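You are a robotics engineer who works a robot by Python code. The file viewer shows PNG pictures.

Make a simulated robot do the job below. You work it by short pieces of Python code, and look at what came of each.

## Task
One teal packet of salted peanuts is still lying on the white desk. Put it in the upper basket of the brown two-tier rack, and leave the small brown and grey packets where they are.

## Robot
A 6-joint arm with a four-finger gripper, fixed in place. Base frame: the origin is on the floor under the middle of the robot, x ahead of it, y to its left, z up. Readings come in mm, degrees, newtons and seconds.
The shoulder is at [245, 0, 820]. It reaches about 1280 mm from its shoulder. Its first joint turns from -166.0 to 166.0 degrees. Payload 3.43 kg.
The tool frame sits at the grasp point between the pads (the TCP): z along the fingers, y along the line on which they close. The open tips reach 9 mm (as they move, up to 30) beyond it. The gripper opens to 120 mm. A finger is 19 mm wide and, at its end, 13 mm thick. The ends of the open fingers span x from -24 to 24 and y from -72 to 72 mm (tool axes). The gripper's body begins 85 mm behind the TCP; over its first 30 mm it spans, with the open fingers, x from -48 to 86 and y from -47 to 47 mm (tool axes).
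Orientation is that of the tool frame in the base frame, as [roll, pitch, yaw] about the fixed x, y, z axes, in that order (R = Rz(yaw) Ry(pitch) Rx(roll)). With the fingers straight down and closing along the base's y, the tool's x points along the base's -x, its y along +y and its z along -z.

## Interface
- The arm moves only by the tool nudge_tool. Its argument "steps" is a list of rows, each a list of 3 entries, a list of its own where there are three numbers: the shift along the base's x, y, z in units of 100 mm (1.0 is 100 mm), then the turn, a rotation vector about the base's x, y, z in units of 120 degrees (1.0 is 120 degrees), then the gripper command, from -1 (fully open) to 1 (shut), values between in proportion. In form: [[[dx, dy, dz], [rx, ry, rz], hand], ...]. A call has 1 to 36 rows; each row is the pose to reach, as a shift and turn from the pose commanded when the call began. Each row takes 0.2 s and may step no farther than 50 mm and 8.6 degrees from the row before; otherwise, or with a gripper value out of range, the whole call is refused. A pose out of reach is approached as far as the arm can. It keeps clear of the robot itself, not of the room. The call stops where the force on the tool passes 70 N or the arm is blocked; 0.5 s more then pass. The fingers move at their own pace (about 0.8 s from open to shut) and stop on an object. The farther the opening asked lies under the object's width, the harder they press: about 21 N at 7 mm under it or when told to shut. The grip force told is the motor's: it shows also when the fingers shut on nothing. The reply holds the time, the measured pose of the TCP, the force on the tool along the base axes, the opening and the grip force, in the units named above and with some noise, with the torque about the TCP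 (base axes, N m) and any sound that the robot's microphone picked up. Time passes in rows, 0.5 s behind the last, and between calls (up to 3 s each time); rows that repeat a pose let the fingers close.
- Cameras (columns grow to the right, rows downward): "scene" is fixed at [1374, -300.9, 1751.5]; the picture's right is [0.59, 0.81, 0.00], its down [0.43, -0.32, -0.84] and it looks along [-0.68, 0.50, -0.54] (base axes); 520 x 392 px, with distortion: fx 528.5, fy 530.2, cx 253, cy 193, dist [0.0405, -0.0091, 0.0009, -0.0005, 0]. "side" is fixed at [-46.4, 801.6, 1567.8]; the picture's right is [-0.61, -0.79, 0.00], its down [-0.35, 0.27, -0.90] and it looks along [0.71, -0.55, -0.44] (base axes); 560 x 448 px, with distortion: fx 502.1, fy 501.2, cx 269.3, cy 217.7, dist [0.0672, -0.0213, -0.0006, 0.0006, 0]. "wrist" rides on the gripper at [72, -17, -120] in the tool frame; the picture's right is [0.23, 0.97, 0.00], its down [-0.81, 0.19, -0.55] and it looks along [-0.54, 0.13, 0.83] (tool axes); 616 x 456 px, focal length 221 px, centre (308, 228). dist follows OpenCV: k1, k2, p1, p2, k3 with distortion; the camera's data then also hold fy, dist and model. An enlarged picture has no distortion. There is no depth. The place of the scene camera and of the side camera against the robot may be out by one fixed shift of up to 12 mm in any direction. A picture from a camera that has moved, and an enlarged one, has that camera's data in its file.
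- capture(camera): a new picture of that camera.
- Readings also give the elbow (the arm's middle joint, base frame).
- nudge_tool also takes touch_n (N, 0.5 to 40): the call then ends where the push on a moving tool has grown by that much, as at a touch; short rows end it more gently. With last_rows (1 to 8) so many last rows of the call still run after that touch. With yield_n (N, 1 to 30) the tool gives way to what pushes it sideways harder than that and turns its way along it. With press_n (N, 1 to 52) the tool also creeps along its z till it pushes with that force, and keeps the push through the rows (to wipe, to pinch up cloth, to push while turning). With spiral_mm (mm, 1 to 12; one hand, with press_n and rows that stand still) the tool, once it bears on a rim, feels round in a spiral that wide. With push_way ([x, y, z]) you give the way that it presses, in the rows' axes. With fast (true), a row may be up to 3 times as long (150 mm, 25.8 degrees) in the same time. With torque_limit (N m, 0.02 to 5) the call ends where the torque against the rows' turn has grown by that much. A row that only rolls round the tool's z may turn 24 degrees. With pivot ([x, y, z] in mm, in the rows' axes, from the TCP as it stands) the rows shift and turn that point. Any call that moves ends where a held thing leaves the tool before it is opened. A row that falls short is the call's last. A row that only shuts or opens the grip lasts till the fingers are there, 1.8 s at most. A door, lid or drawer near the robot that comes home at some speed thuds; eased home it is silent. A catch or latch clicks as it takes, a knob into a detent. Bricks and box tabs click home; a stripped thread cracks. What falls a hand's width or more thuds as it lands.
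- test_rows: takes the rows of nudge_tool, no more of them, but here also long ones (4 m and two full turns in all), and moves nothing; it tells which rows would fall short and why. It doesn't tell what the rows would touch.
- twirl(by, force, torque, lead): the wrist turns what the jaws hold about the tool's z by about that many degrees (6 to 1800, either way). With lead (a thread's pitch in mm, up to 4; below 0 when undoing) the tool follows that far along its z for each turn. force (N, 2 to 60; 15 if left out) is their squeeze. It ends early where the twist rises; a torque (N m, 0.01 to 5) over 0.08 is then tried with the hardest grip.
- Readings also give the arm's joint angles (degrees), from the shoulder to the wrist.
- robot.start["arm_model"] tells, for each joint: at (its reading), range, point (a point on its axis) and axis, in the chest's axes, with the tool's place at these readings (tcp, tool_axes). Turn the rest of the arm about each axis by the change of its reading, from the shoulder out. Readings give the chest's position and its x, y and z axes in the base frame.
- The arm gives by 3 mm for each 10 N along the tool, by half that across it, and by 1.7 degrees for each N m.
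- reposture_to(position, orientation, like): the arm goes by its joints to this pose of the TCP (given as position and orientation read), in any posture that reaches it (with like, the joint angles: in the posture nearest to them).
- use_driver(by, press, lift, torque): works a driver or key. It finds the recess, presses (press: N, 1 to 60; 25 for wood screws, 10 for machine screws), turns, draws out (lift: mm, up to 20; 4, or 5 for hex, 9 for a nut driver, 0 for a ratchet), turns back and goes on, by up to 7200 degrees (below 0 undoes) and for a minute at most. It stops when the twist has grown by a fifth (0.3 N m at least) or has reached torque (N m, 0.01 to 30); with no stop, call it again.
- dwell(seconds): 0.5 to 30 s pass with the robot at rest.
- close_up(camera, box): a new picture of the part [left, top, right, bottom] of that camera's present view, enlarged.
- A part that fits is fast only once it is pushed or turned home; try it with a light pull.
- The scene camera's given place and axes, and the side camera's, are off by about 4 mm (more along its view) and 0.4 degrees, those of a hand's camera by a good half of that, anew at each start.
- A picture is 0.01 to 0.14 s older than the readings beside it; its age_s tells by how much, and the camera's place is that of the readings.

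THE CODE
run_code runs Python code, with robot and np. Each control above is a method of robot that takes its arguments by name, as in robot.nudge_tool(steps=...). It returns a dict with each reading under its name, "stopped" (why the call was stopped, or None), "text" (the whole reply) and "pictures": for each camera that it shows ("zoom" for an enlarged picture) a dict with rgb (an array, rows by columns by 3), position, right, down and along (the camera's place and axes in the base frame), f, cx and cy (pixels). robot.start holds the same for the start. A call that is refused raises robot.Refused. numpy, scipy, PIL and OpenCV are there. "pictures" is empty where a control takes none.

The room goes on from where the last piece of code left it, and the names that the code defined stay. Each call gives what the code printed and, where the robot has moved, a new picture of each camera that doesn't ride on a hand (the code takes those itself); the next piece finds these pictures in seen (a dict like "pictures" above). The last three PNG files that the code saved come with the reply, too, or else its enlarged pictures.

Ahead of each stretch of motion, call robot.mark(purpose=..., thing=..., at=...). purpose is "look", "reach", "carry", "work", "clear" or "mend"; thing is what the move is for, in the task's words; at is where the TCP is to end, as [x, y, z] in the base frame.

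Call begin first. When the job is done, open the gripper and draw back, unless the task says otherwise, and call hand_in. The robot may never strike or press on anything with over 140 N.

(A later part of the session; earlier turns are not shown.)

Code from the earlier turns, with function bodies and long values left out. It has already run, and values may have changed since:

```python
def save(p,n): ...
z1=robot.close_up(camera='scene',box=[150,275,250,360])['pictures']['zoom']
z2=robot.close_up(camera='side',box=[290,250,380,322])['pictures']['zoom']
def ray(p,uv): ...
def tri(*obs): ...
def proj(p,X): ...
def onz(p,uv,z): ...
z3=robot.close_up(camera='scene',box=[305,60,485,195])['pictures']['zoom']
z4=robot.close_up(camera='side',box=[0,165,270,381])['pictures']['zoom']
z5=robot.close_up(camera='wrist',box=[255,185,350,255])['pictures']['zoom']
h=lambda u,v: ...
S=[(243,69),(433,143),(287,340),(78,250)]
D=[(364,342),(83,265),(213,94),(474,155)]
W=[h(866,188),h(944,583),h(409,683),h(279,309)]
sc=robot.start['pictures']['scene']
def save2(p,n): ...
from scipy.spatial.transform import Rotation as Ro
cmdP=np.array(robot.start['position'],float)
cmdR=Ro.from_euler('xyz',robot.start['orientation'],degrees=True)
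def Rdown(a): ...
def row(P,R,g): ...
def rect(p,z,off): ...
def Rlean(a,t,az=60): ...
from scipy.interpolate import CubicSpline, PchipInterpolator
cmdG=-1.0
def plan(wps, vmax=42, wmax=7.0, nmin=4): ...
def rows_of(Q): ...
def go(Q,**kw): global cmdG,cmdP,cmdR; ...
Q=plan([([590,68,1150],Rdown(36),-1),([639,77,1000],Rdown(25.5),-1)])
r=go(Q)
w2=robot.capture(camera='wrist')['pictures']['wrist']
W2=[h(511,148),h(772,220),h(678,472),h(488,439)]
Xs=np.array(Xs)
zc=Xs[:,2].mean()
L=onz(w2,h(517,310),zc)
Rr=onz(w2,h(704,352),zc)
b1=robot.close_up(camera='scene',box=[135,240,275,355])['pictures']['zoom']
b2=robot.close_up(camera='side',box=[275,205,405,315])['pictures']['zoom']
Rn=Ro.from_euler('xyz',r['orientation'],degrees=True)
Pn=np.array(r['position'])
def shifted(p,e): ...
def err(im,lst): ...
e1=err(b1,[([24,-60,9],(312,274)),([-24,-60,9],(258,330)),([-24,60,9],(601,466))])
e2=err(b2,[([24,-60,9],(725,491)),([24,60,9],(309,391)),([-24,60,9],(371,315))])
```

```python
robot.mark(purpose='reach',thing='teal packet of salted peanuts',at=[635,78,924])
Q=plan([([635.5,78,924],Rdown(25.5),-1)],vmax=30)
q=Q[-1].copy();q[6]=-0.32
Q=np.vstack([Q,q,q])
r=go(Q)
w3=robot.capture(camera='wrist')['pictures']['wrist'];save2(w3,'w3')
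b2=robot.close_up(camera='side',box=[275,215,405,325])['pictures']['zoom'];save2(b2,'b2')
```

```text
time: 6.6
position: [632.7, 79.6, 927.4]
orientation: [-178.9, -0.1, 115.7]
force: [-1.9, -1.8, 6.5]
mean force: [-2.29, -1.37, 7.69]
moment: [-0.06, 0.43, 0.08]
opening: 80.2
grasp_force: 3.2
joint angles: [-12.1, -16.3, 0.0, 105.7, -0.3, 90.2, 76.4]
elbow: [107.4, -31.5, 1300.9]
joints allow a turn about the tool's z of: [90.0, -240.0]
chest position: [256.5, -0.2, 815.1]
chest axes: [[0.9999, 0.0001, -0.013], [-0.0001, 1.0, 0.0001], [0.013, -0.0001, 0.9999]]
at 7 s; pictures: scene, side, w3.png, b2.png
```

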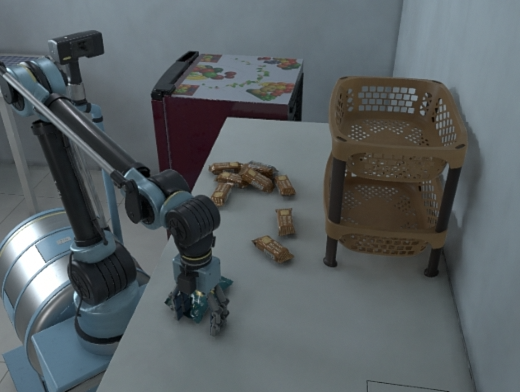

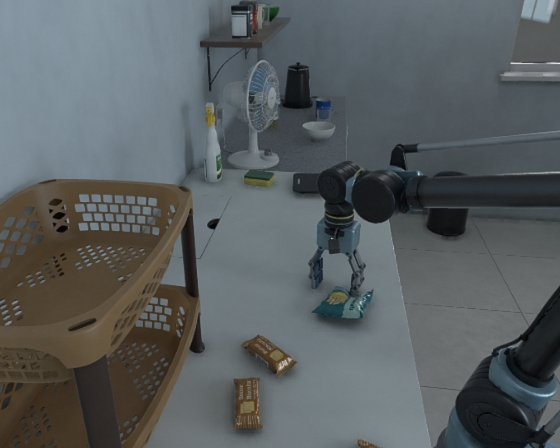

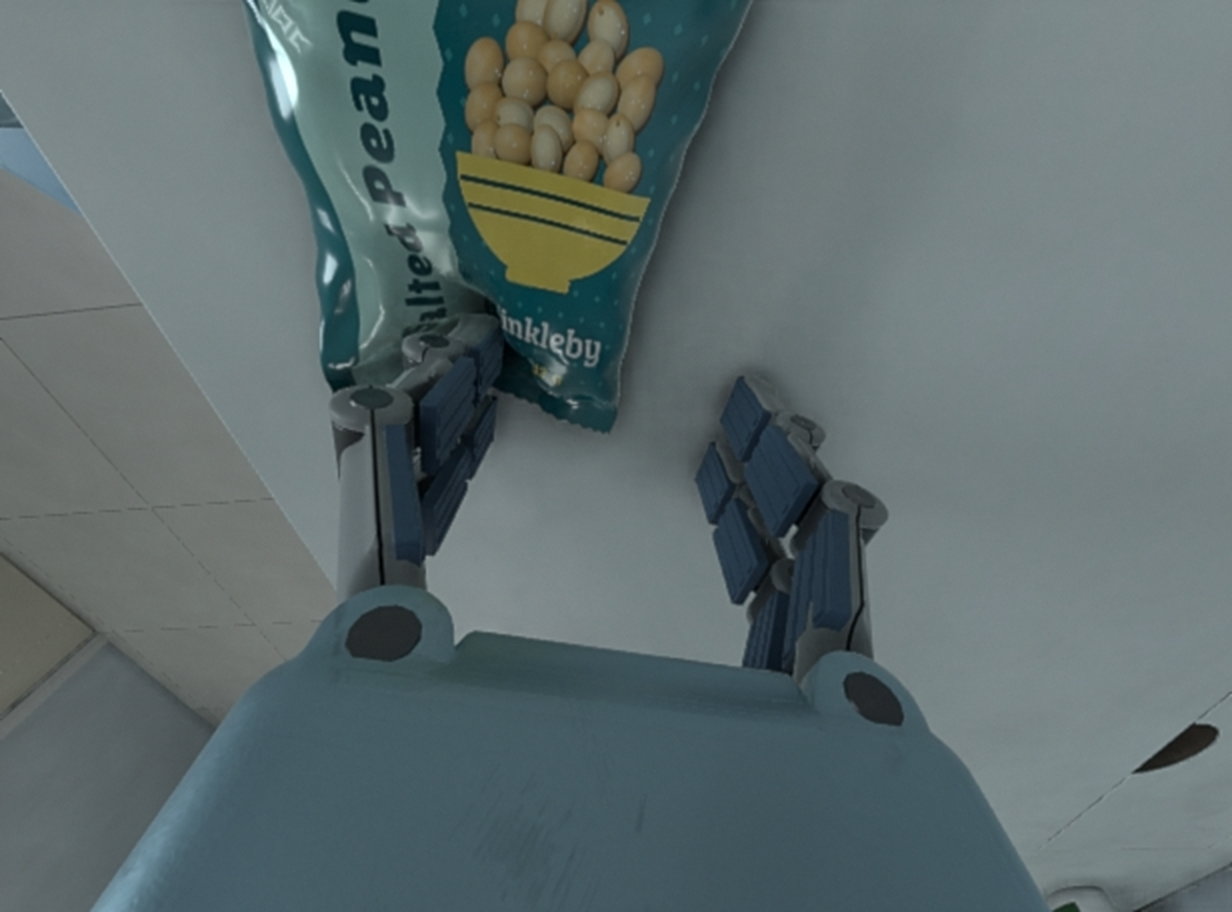

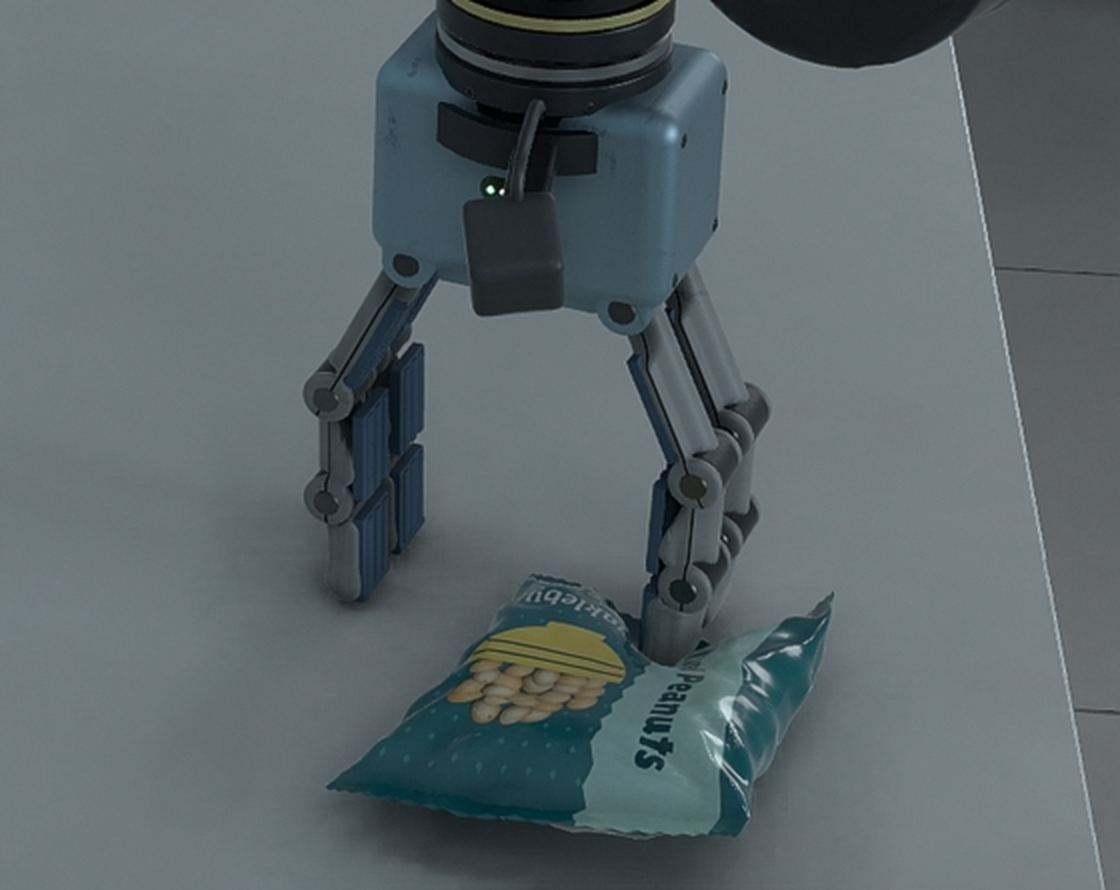

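```python
b2s=shifted(b2,e2)
for uv in [(742,835),(328,787),(531,575),(833,593)]: print(onz(b2s,h(*uv),914))
print('bowl corner',onz(w3,h(457,153),926),tri((w3,h(457,153)),(b2s,h(627,683))))
print(tri((w3,h(611,432)),(b2s,h(531,575))))
b1=robot.close_up(camera='scene',box=[135,250,265,350])['pictures']['zoom'];save2(b1,'b1')
b4=robot.close_up(camera='side',box=[295,255,395,335])['pictures']['zoom'];save2(b4,'b4')
```

```text
[508.3 125.4 914. ]
[588.9 196.6 914. ]
[628.1  84.  914. ]
[569.3  22.6 914. ]
bowl corner [556.4 115.9 926. ] (array([558. , 117.3, 930.4]), [0.7, 0.7])
(array([637.6,  71.9, 904.1]), [1.4, 1.4])
at 7 s; pictures: b1.png, b4.png
```

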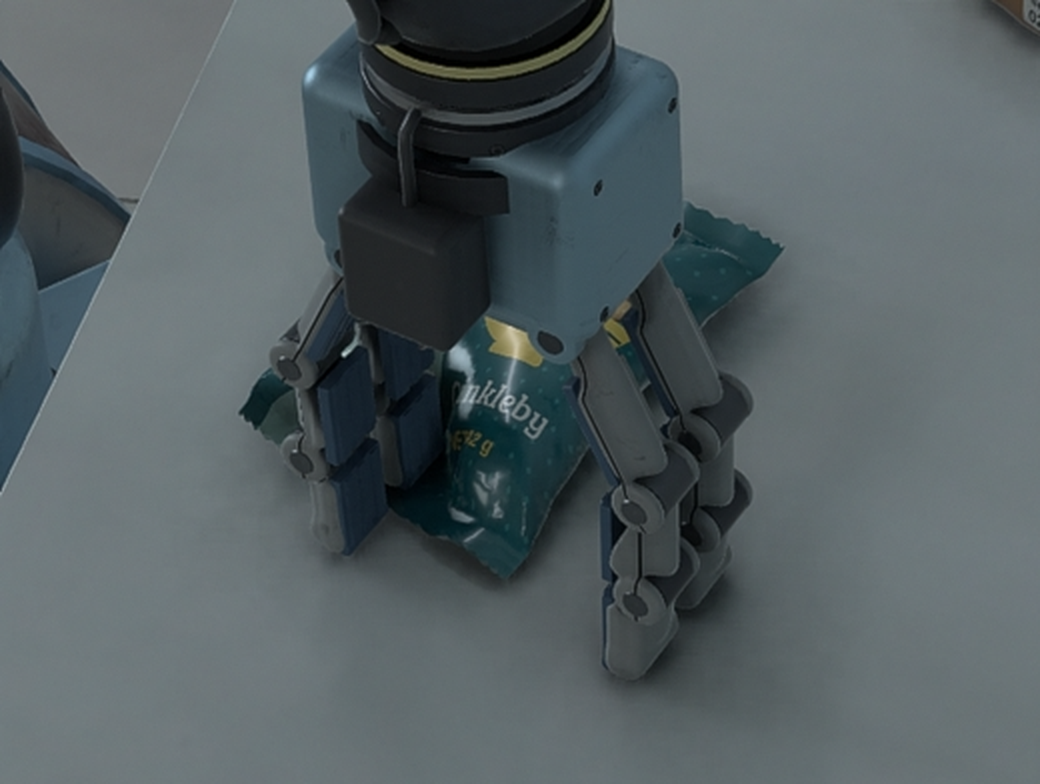

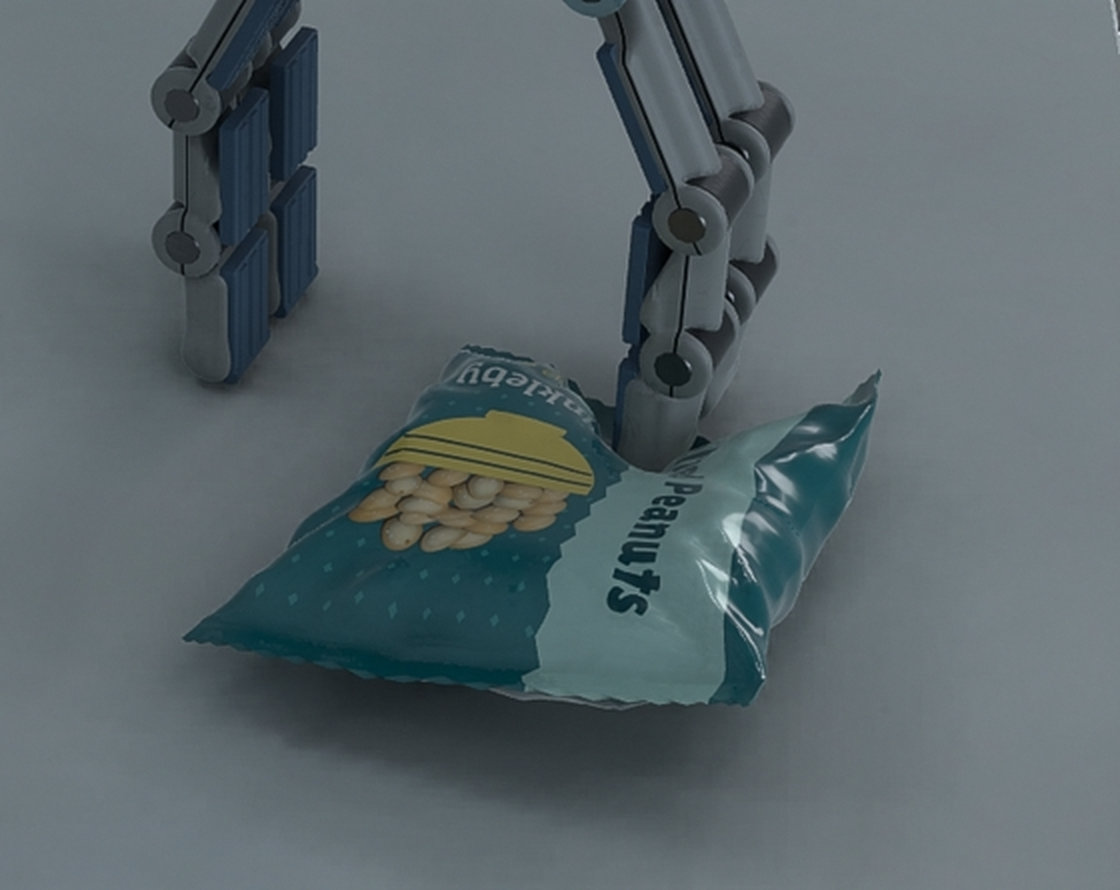

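```python
A_=onz(w3,h(457,153),929);B_=tri((w3,h(649,198)),(b2s,h(474,655)))[0];print(A_,B_,np.degrees(np.arctan2(*(B_-A_)[1::-1])))
robot.mark(purpose='mend',thing='teal packet of salted peanuts',at=[569,112,980])
Q=plan([([635,78,962],Rdown(25.5),-0.45),([608,92,984],Rdown(27),-1),([570,112,980],Rdown(29),-1)],vmax=30)
r=go(Q)
w4=robot.capture(camera='wrist')['pictures']['wrist'];save2(w4,'w4')
b2=robot.close_up(camera='side',box=[280,225,410,335])['pictures']['zoom'];save2(b2,'b2')
```

```text
[557.2 116.5 929. ] [596.4 137.  926.4] 27.60773083269778
time: 8.5
position: [568.2, 113.6, 981.8]
orientation: [179.7, 0.3, 118.8]
force: [-0.1, -0.1, 0.2]
moment: [0.01, 0.0, 0.01]
opening: 119.6
grasp_force: 0.2
joint angles: [-20.4, -25.6, 0.0, 94.8, -0.5, 88.9, 81.6]
elbow: [43.3, -74.2, 1265.6]
joints allow a turn about the tool's z of: [90.0, -250.0]
chest position: [256.7, -0.2, 815.1]
chest axes: [[0.9999, 0.0, -0.0132], [0.0, 1.0, 0.0], [0.0132, 0.0, 0.9999]]
at 8 s; pictures: scene, side, w4.png, b2.png
```

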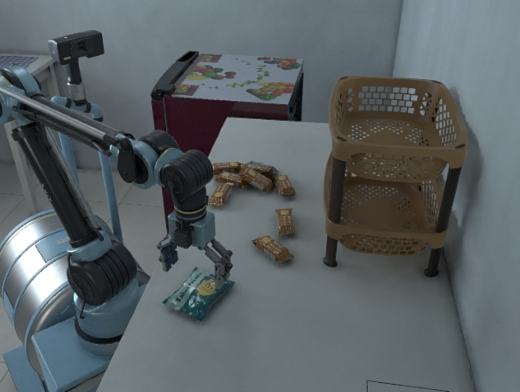

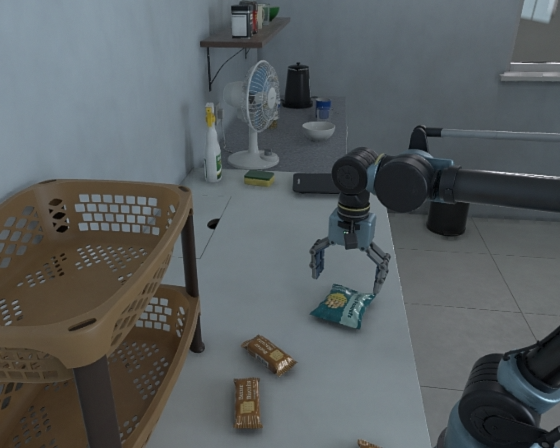

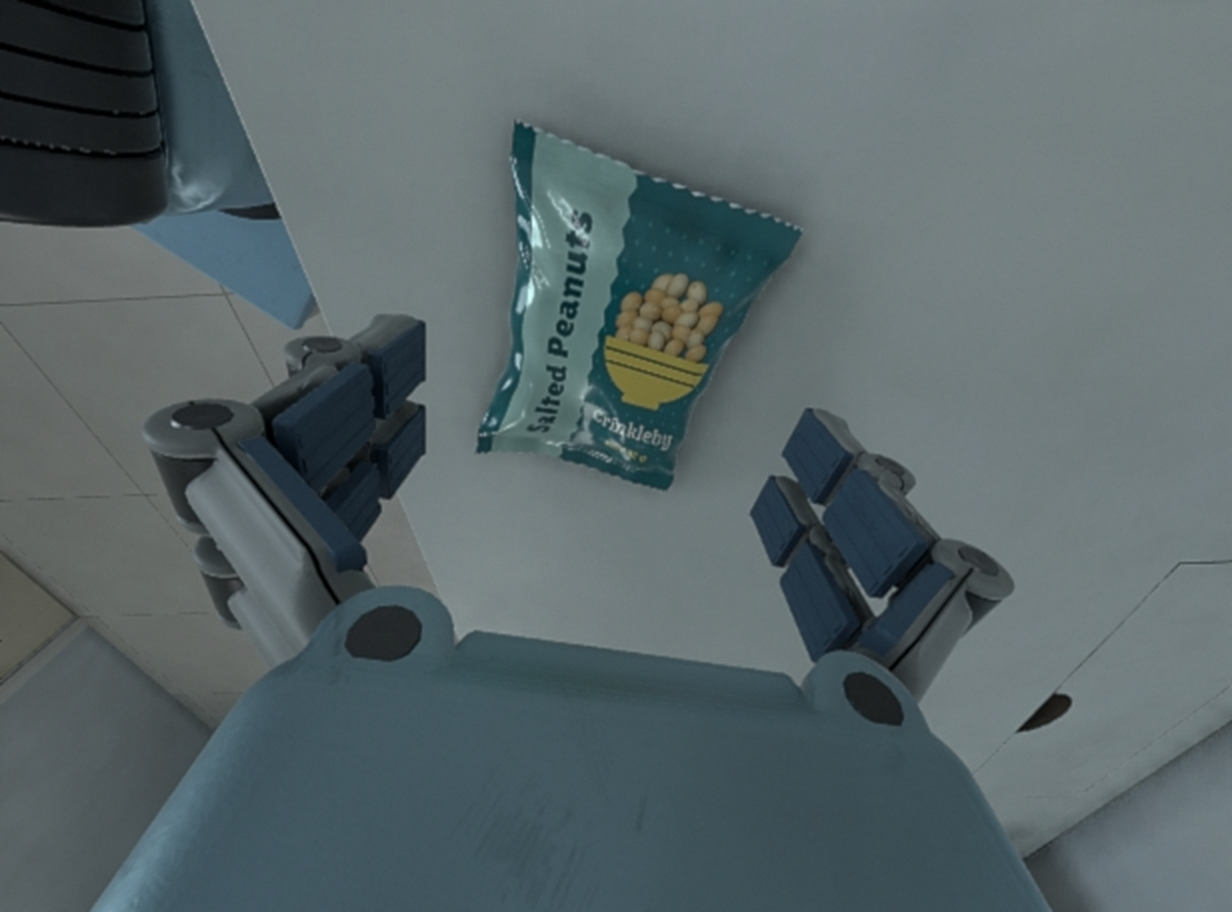

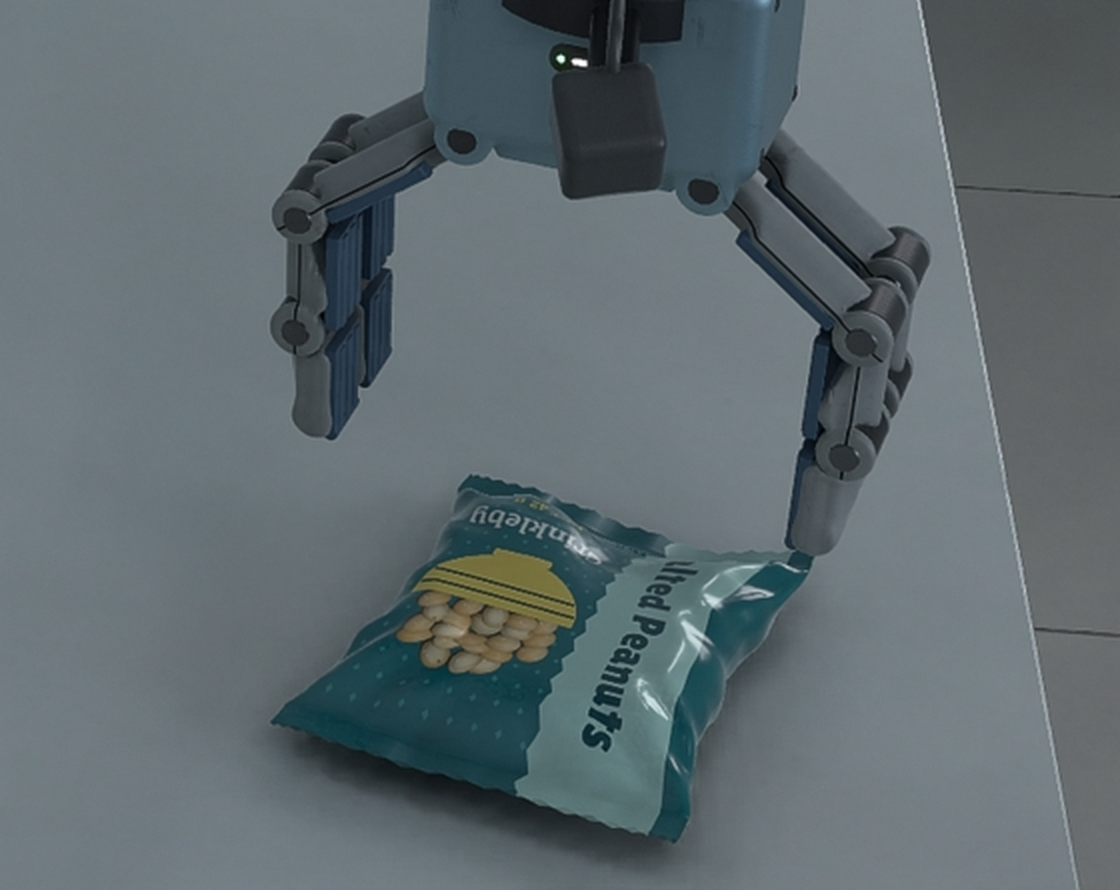

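```python
Xs=np.array([onz(w4,h(*uv),913) for uv in [(515,120),(803,230),(668,490),(476,452)]]);c=Xs.mean(0)
dv=(Xs[1]-Xs[0])+(Xs[2]-Xs[3]);ang=np.degrees(np.arctan2(dv[1],dv[0]));print(Xs,c,ang)
assert np.linalg.norm(c[:2]-[570,112])<15 and abs(ang-27)<10
robot.mark(purpose='reach',thing='teal packet of salted peanuts',at=[float(c[0]),float(c[1]),926])
r=go(plan([([c[0]+1.5,c[1],925.5],Rdown(ang),-1)],vmax=30))
w5=robot.capture(camera='wrist')['pictures']['wrist'];save2(w5,'w5')
```

```text
[[484.8 154.2 913. ]
 [585.3 199.7 913. ]
 [637.1  77.6 913. ]
 [547.   29.8 913. ]] [563.55  115.325 913.   ] 26.082063422767465
time: 9.8
position: [563.5, 116.4, 927.3]
orientation: [179.8, 0.0, 116.1]
force: [-0.9, -0.6, 0.2]
moment: [-0.02, -0.03, 0.01]
opening: 119.6
grasp_force: 0.1
joint angles: [-21.1, -24.7, 0.0, 102.5, -0.4, 89.1, 85.0]
elbow: [51.9, -74.6, 1275.2]
joints allow a turn about the tool's z of: [80.0, -250.0]
chest position: [256.6, -0.2, 815.1]
chest axes: [[0.9999, 0.0, -0.0132], [0.0, 1.0, 0.0], [0.0132, 0.0, 0.9999]]
at 10 s; pictures: scene, side, w5.png
```

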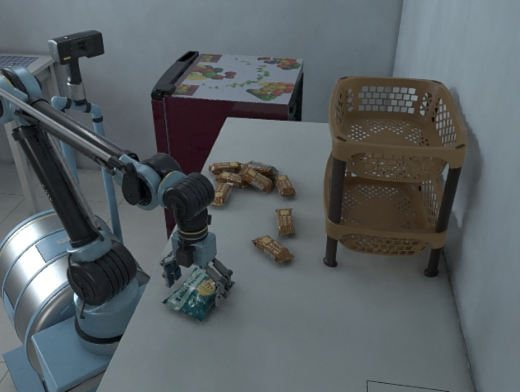

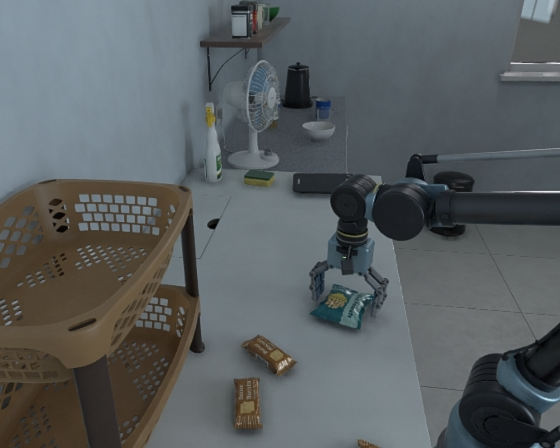

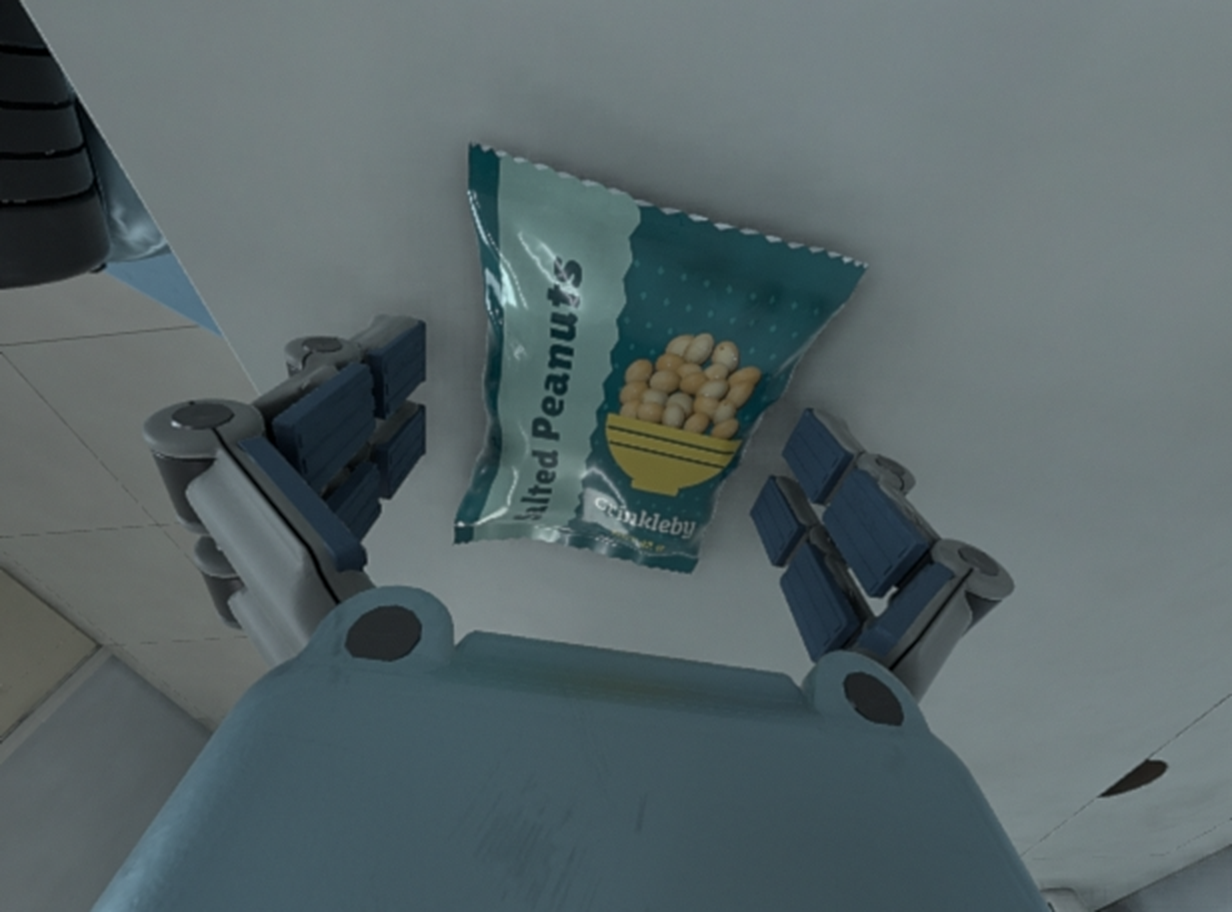

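```python
r=go(np.array([np.r_[cmdP,0,0,0,-0.13]]))
w6=robot.capture(camera='wrist')['pictures']['wrist'];save2(w6,'w6')
b2=robot.close_up(camera='side',box=[280,235,410,345])['pictures']['zoom'];save2(b2,'b2')
```

```text
time: 11.1
position: [562.8, 116.5, 930.1]
orientation: [179.5, 0.0, 115.9]
force: [2.4, -1.3, 7.7]
mean force: [1.14, -0.08, 4.51]
moment: [0.23, -0.25, -0.06]
opening: 66.4
grasp_force: 5.1
joint angles: [-21.0, -24.9, 0.0, 102.1, -0.3, 88.8, 85.1]
elbow: [47.2, -75.7, 1272.8]
joints allow a turn about the tool's z of: [80.0, -250.0]
chest position: [256.6, -0.2, 815.1]
chest axes: [[0.9999, 0.0, -0.0131], [0.0, 1.0, 0.0], [0.0131, 0.0, 0.9999]]
at 12 s; pictures: scene, side, w6.png, b2.png
```

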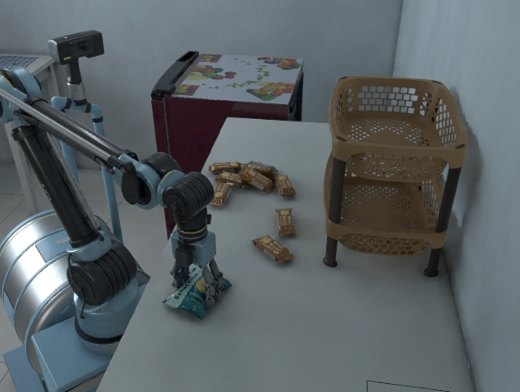

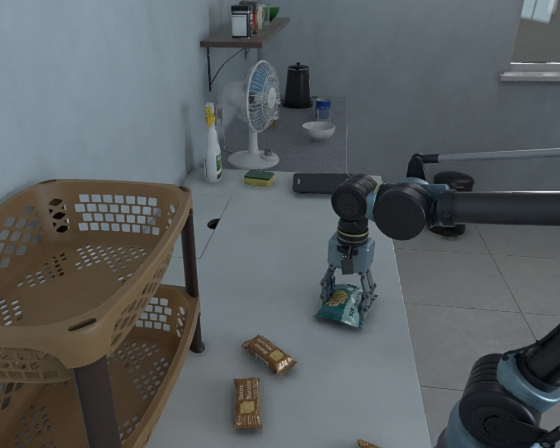

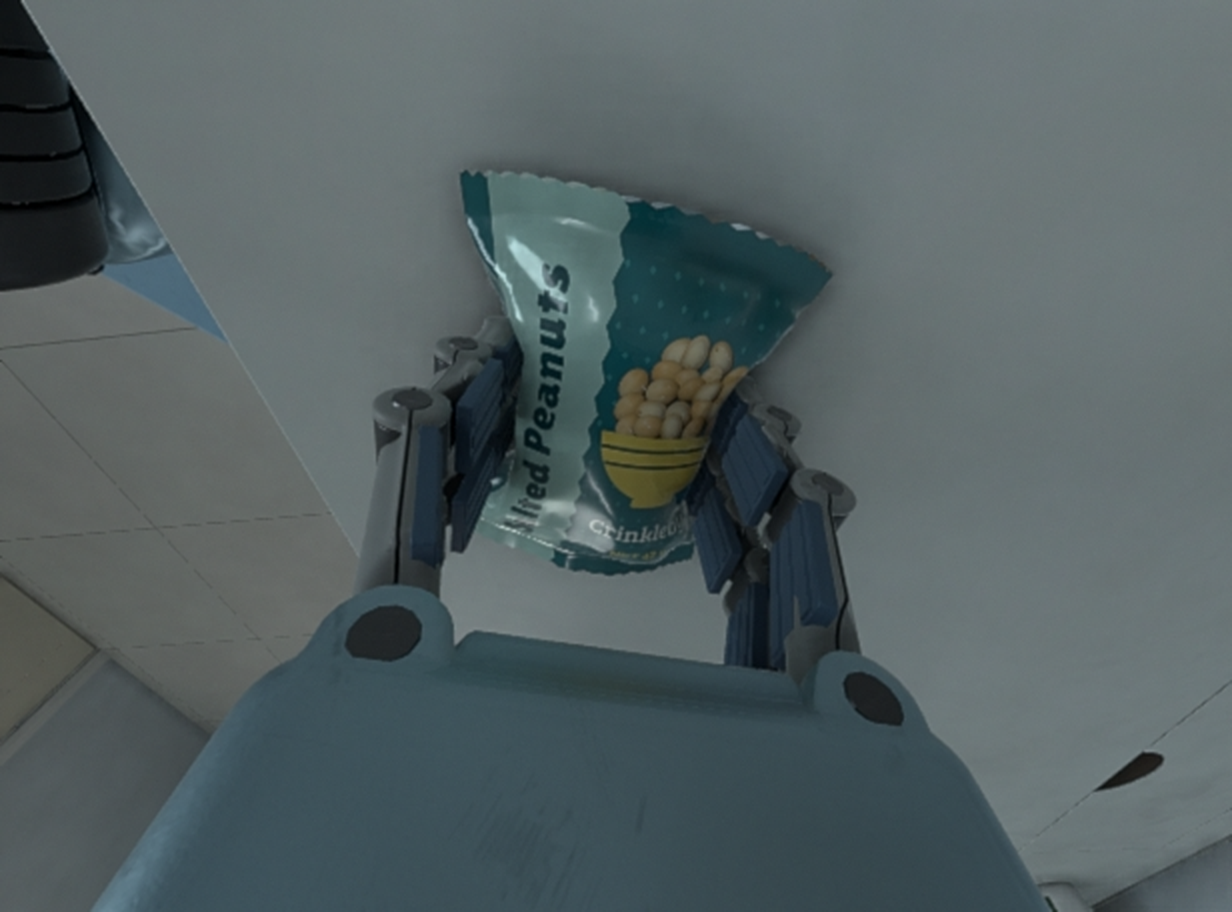

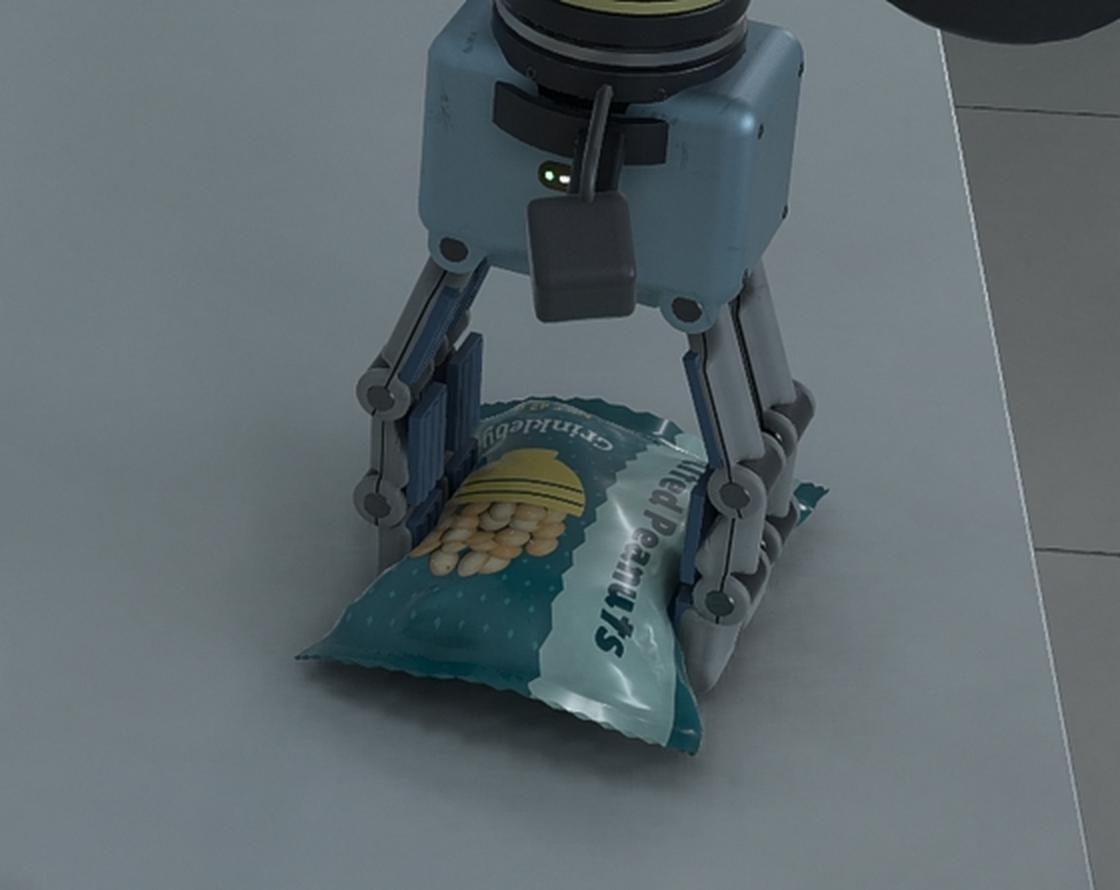

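```python
robot.mark(purpose='carry',thing='teal packet of salted peanuts',at=[610,648,1172])
r=go(plan([([565,120,1010],Rdown(ang),-0.13)],vmax=30))
w7=robot.capture(camera='wrist')['pictures']['wrist'];save2(w7,'w7')
b2=robot.close_up(camera='side',box=[290,215,420,325])['pictures']['zoom'];save2(b2,'b2')
Qc=plan([([563,215,1200],Rlean(33,3),-0.13),([562,375,1308],Rlean(40,7),-0.13),([580,560,1312],Rlean(44.5,10),-0.13),([603,638,1295],Rlean(44.5,10),-0.13)],vmax=40)
print(len(Qc),robot.test_rows(steps=rows_of(Qc))['text'])
```

```text
time: 13.2
position: [563.3, 120.6, 1010.7]
orientation: [179.9, 0.3, 115.9]
force: [-1.2, -0.3, -1.2]
moment: [0.0, 0.0, -0.02]
opening: 68.3
grasp_force: 0.9
joint angles: [-21.9, -26.0, 0.0, 90.9, -0.5, 89.2, 86.1]
elbow: [40.9, -81.4, 1267.7]
joints allow a turn about the tool's z of: [80.0, -250.0]
chest position: [256.6, -0.2, 815.1]
chest axes: [[0.9999, 0.0, -0.0132], [0.0, 1.0, 0.0], [0.0132, 0.0, 0.9999]]
20 every row is in reach
at 13 s; pictures: scene, side, w7.png, b2.png
```

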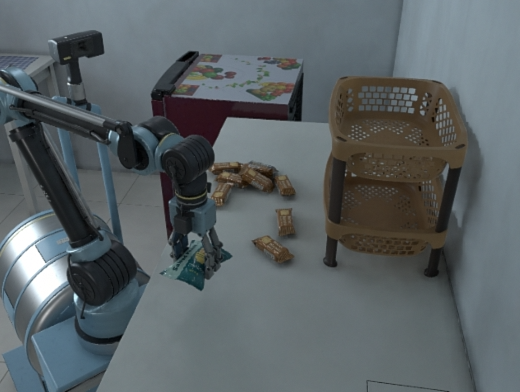

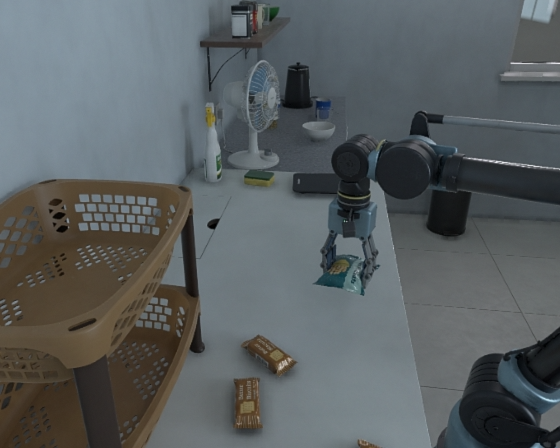

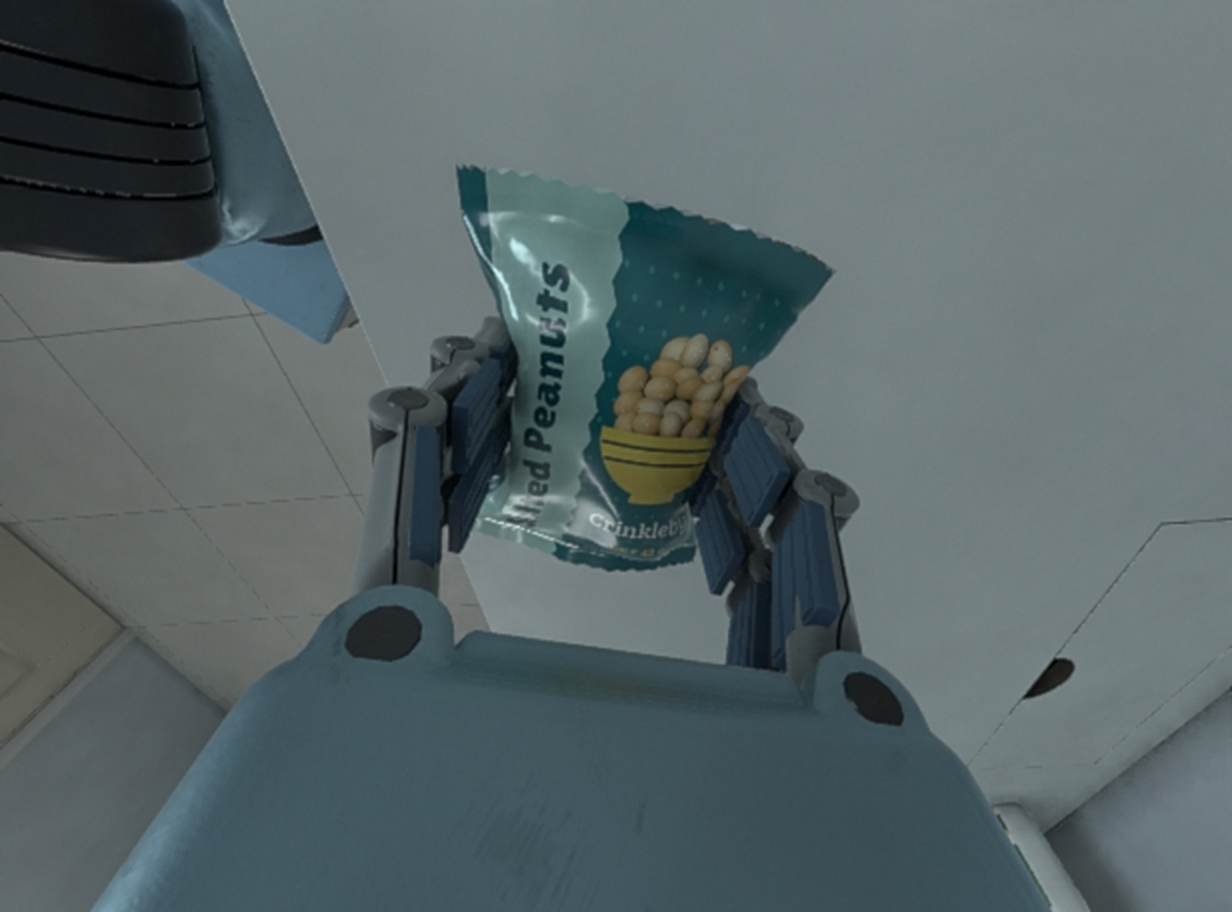

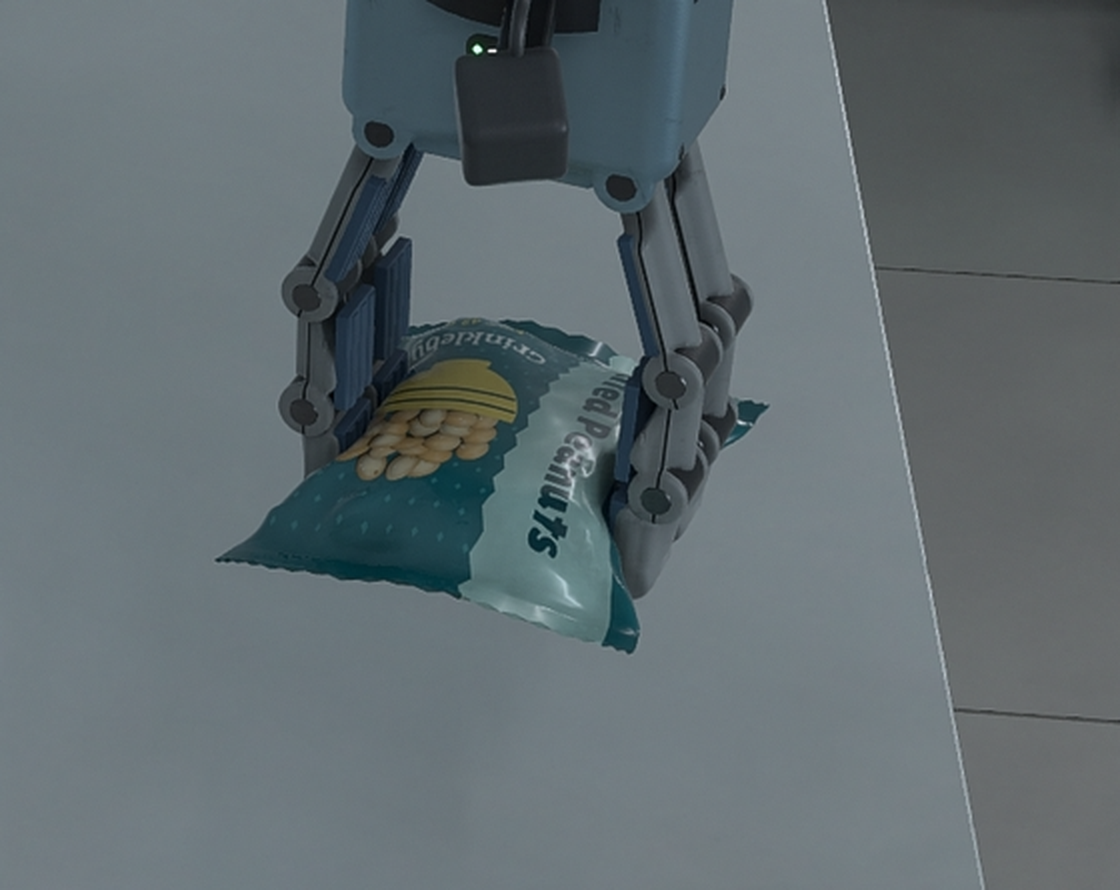

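```python
r=go(np.array([np.r_[cmdP,0,0,0,0.08]]))
w7=robot.capture(camera='wrist')['pictures']['wrist'];save2(w7,'w7')
rr=robot.close_up(camera='side',box=[290,215,420,325]);save2(rr['pictures']['zoom'],'b2');print(rr.get('grasp_force'),rr.get('opening'))
```

```text
time: 14.1
position: [563.5, 120.3, 1010.7]
orientation: [-180.0, 0.2, 115.9]
force: [0.4, 0.3, 0.3]
mean force: [-0.32, -0.18, -0.23]
moment: [0.0, 0.0, -0.03]
opening: 54.8
grasp_force: 2.1
joint angles: [-21.8, -25.9, 0.0, 90.9, -0.5, 89.3, 85.9]
elbow: [40.9, -81.4, 1267.7]
joints allow a turn about the tool's z of: [80.0, -250.0]
chest position: [256.6, -0.2, 815.1]
chest axes: [[0.9999, 0.0, -0.0133], [0.0, 1.0, 0.0], [0.0133, 0.0, 0.9999]]
None None
at 14 s; pictures: scene, side, w7.png, b2.png
```

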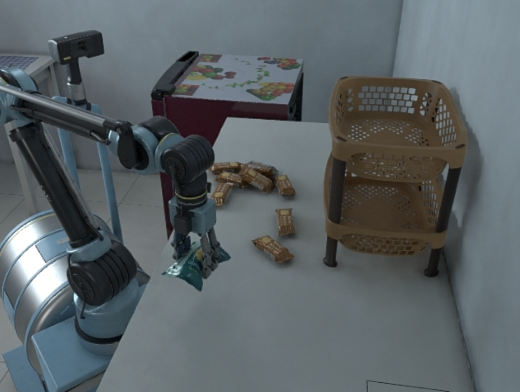

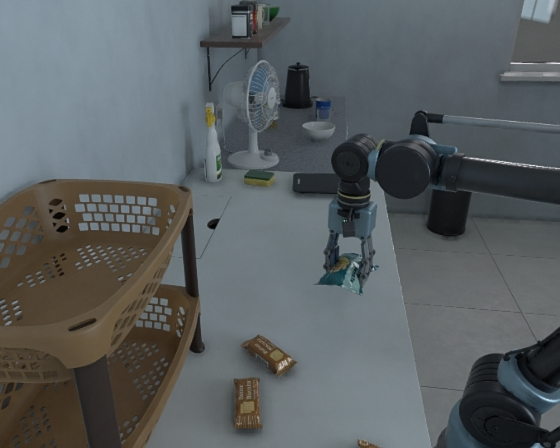

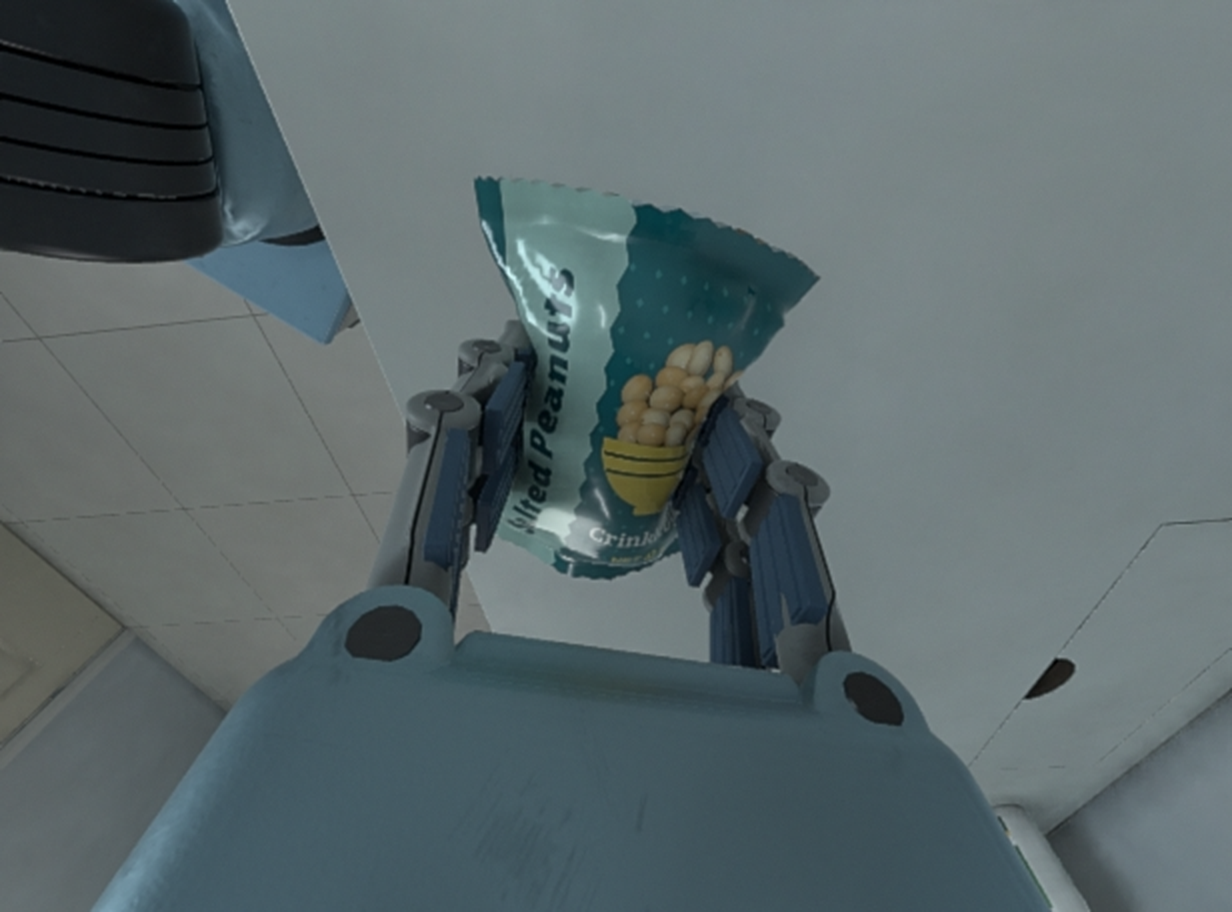

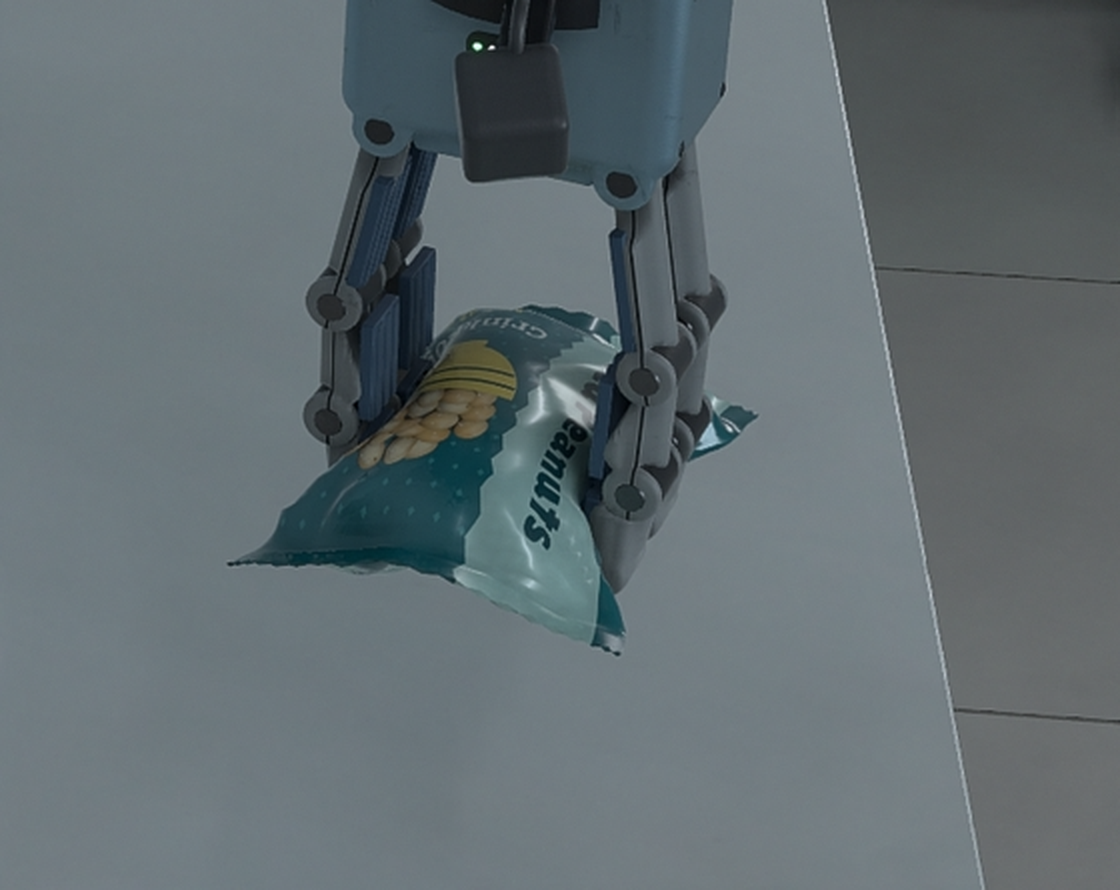

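```python
g=0.08
Qc=plan([([565,215,1200],Rlean(33,3),g),([565,375,1312],Rlean(40,7),g),([580,560,1315],Rlean(44.5,10),g),([603,638,1297],Rlean(44.5,10),g)],vmax=36)
t=robot.test_rows(steps=rows_of(Qc))['text'];print(len(Qc),t);assert 'every row' in t
robot.mark(purpose='carry',thing='teal packet of salted peanuts',at=[610,648,1174])
r=go(Qc)
w8=robot.capture(camera='wrist')['pictures']['wrist'];save2(w8,'w8')
b1=robot.close_up(camera='scene',box=[290,20,490,170])['pictures']['zoom'];save2(b1,'b1')
```

```text
22 every row is in reach
time: 18.9
position: [602.2, 639.9, 1298.7]
orientation: [170.5, -2.7, 134.6]
force: [0.6, 0.8, 0.1]
moment: [-0.01, -0.01, -0.03]
opening: 54.8
grasp_force: 2.0
joint angles: [-62.3, 30.5, 0.0, 47.9, -1.0, 79.7, 108.0]
elbow: [361.1, 225.7, 1250.1]
joints allow a turn about the tool's z of: [60.0, -270.0]
chest position: [256.7, 0.0, 815.0]
chest axes: [[0.9999, 0.0, -0.0133], [0.0, 1.0, -0.0002], [0.0133, 0.0002, 0.9999]]
at 19 s; pictures: scene, side, w8.png, b1.png
```

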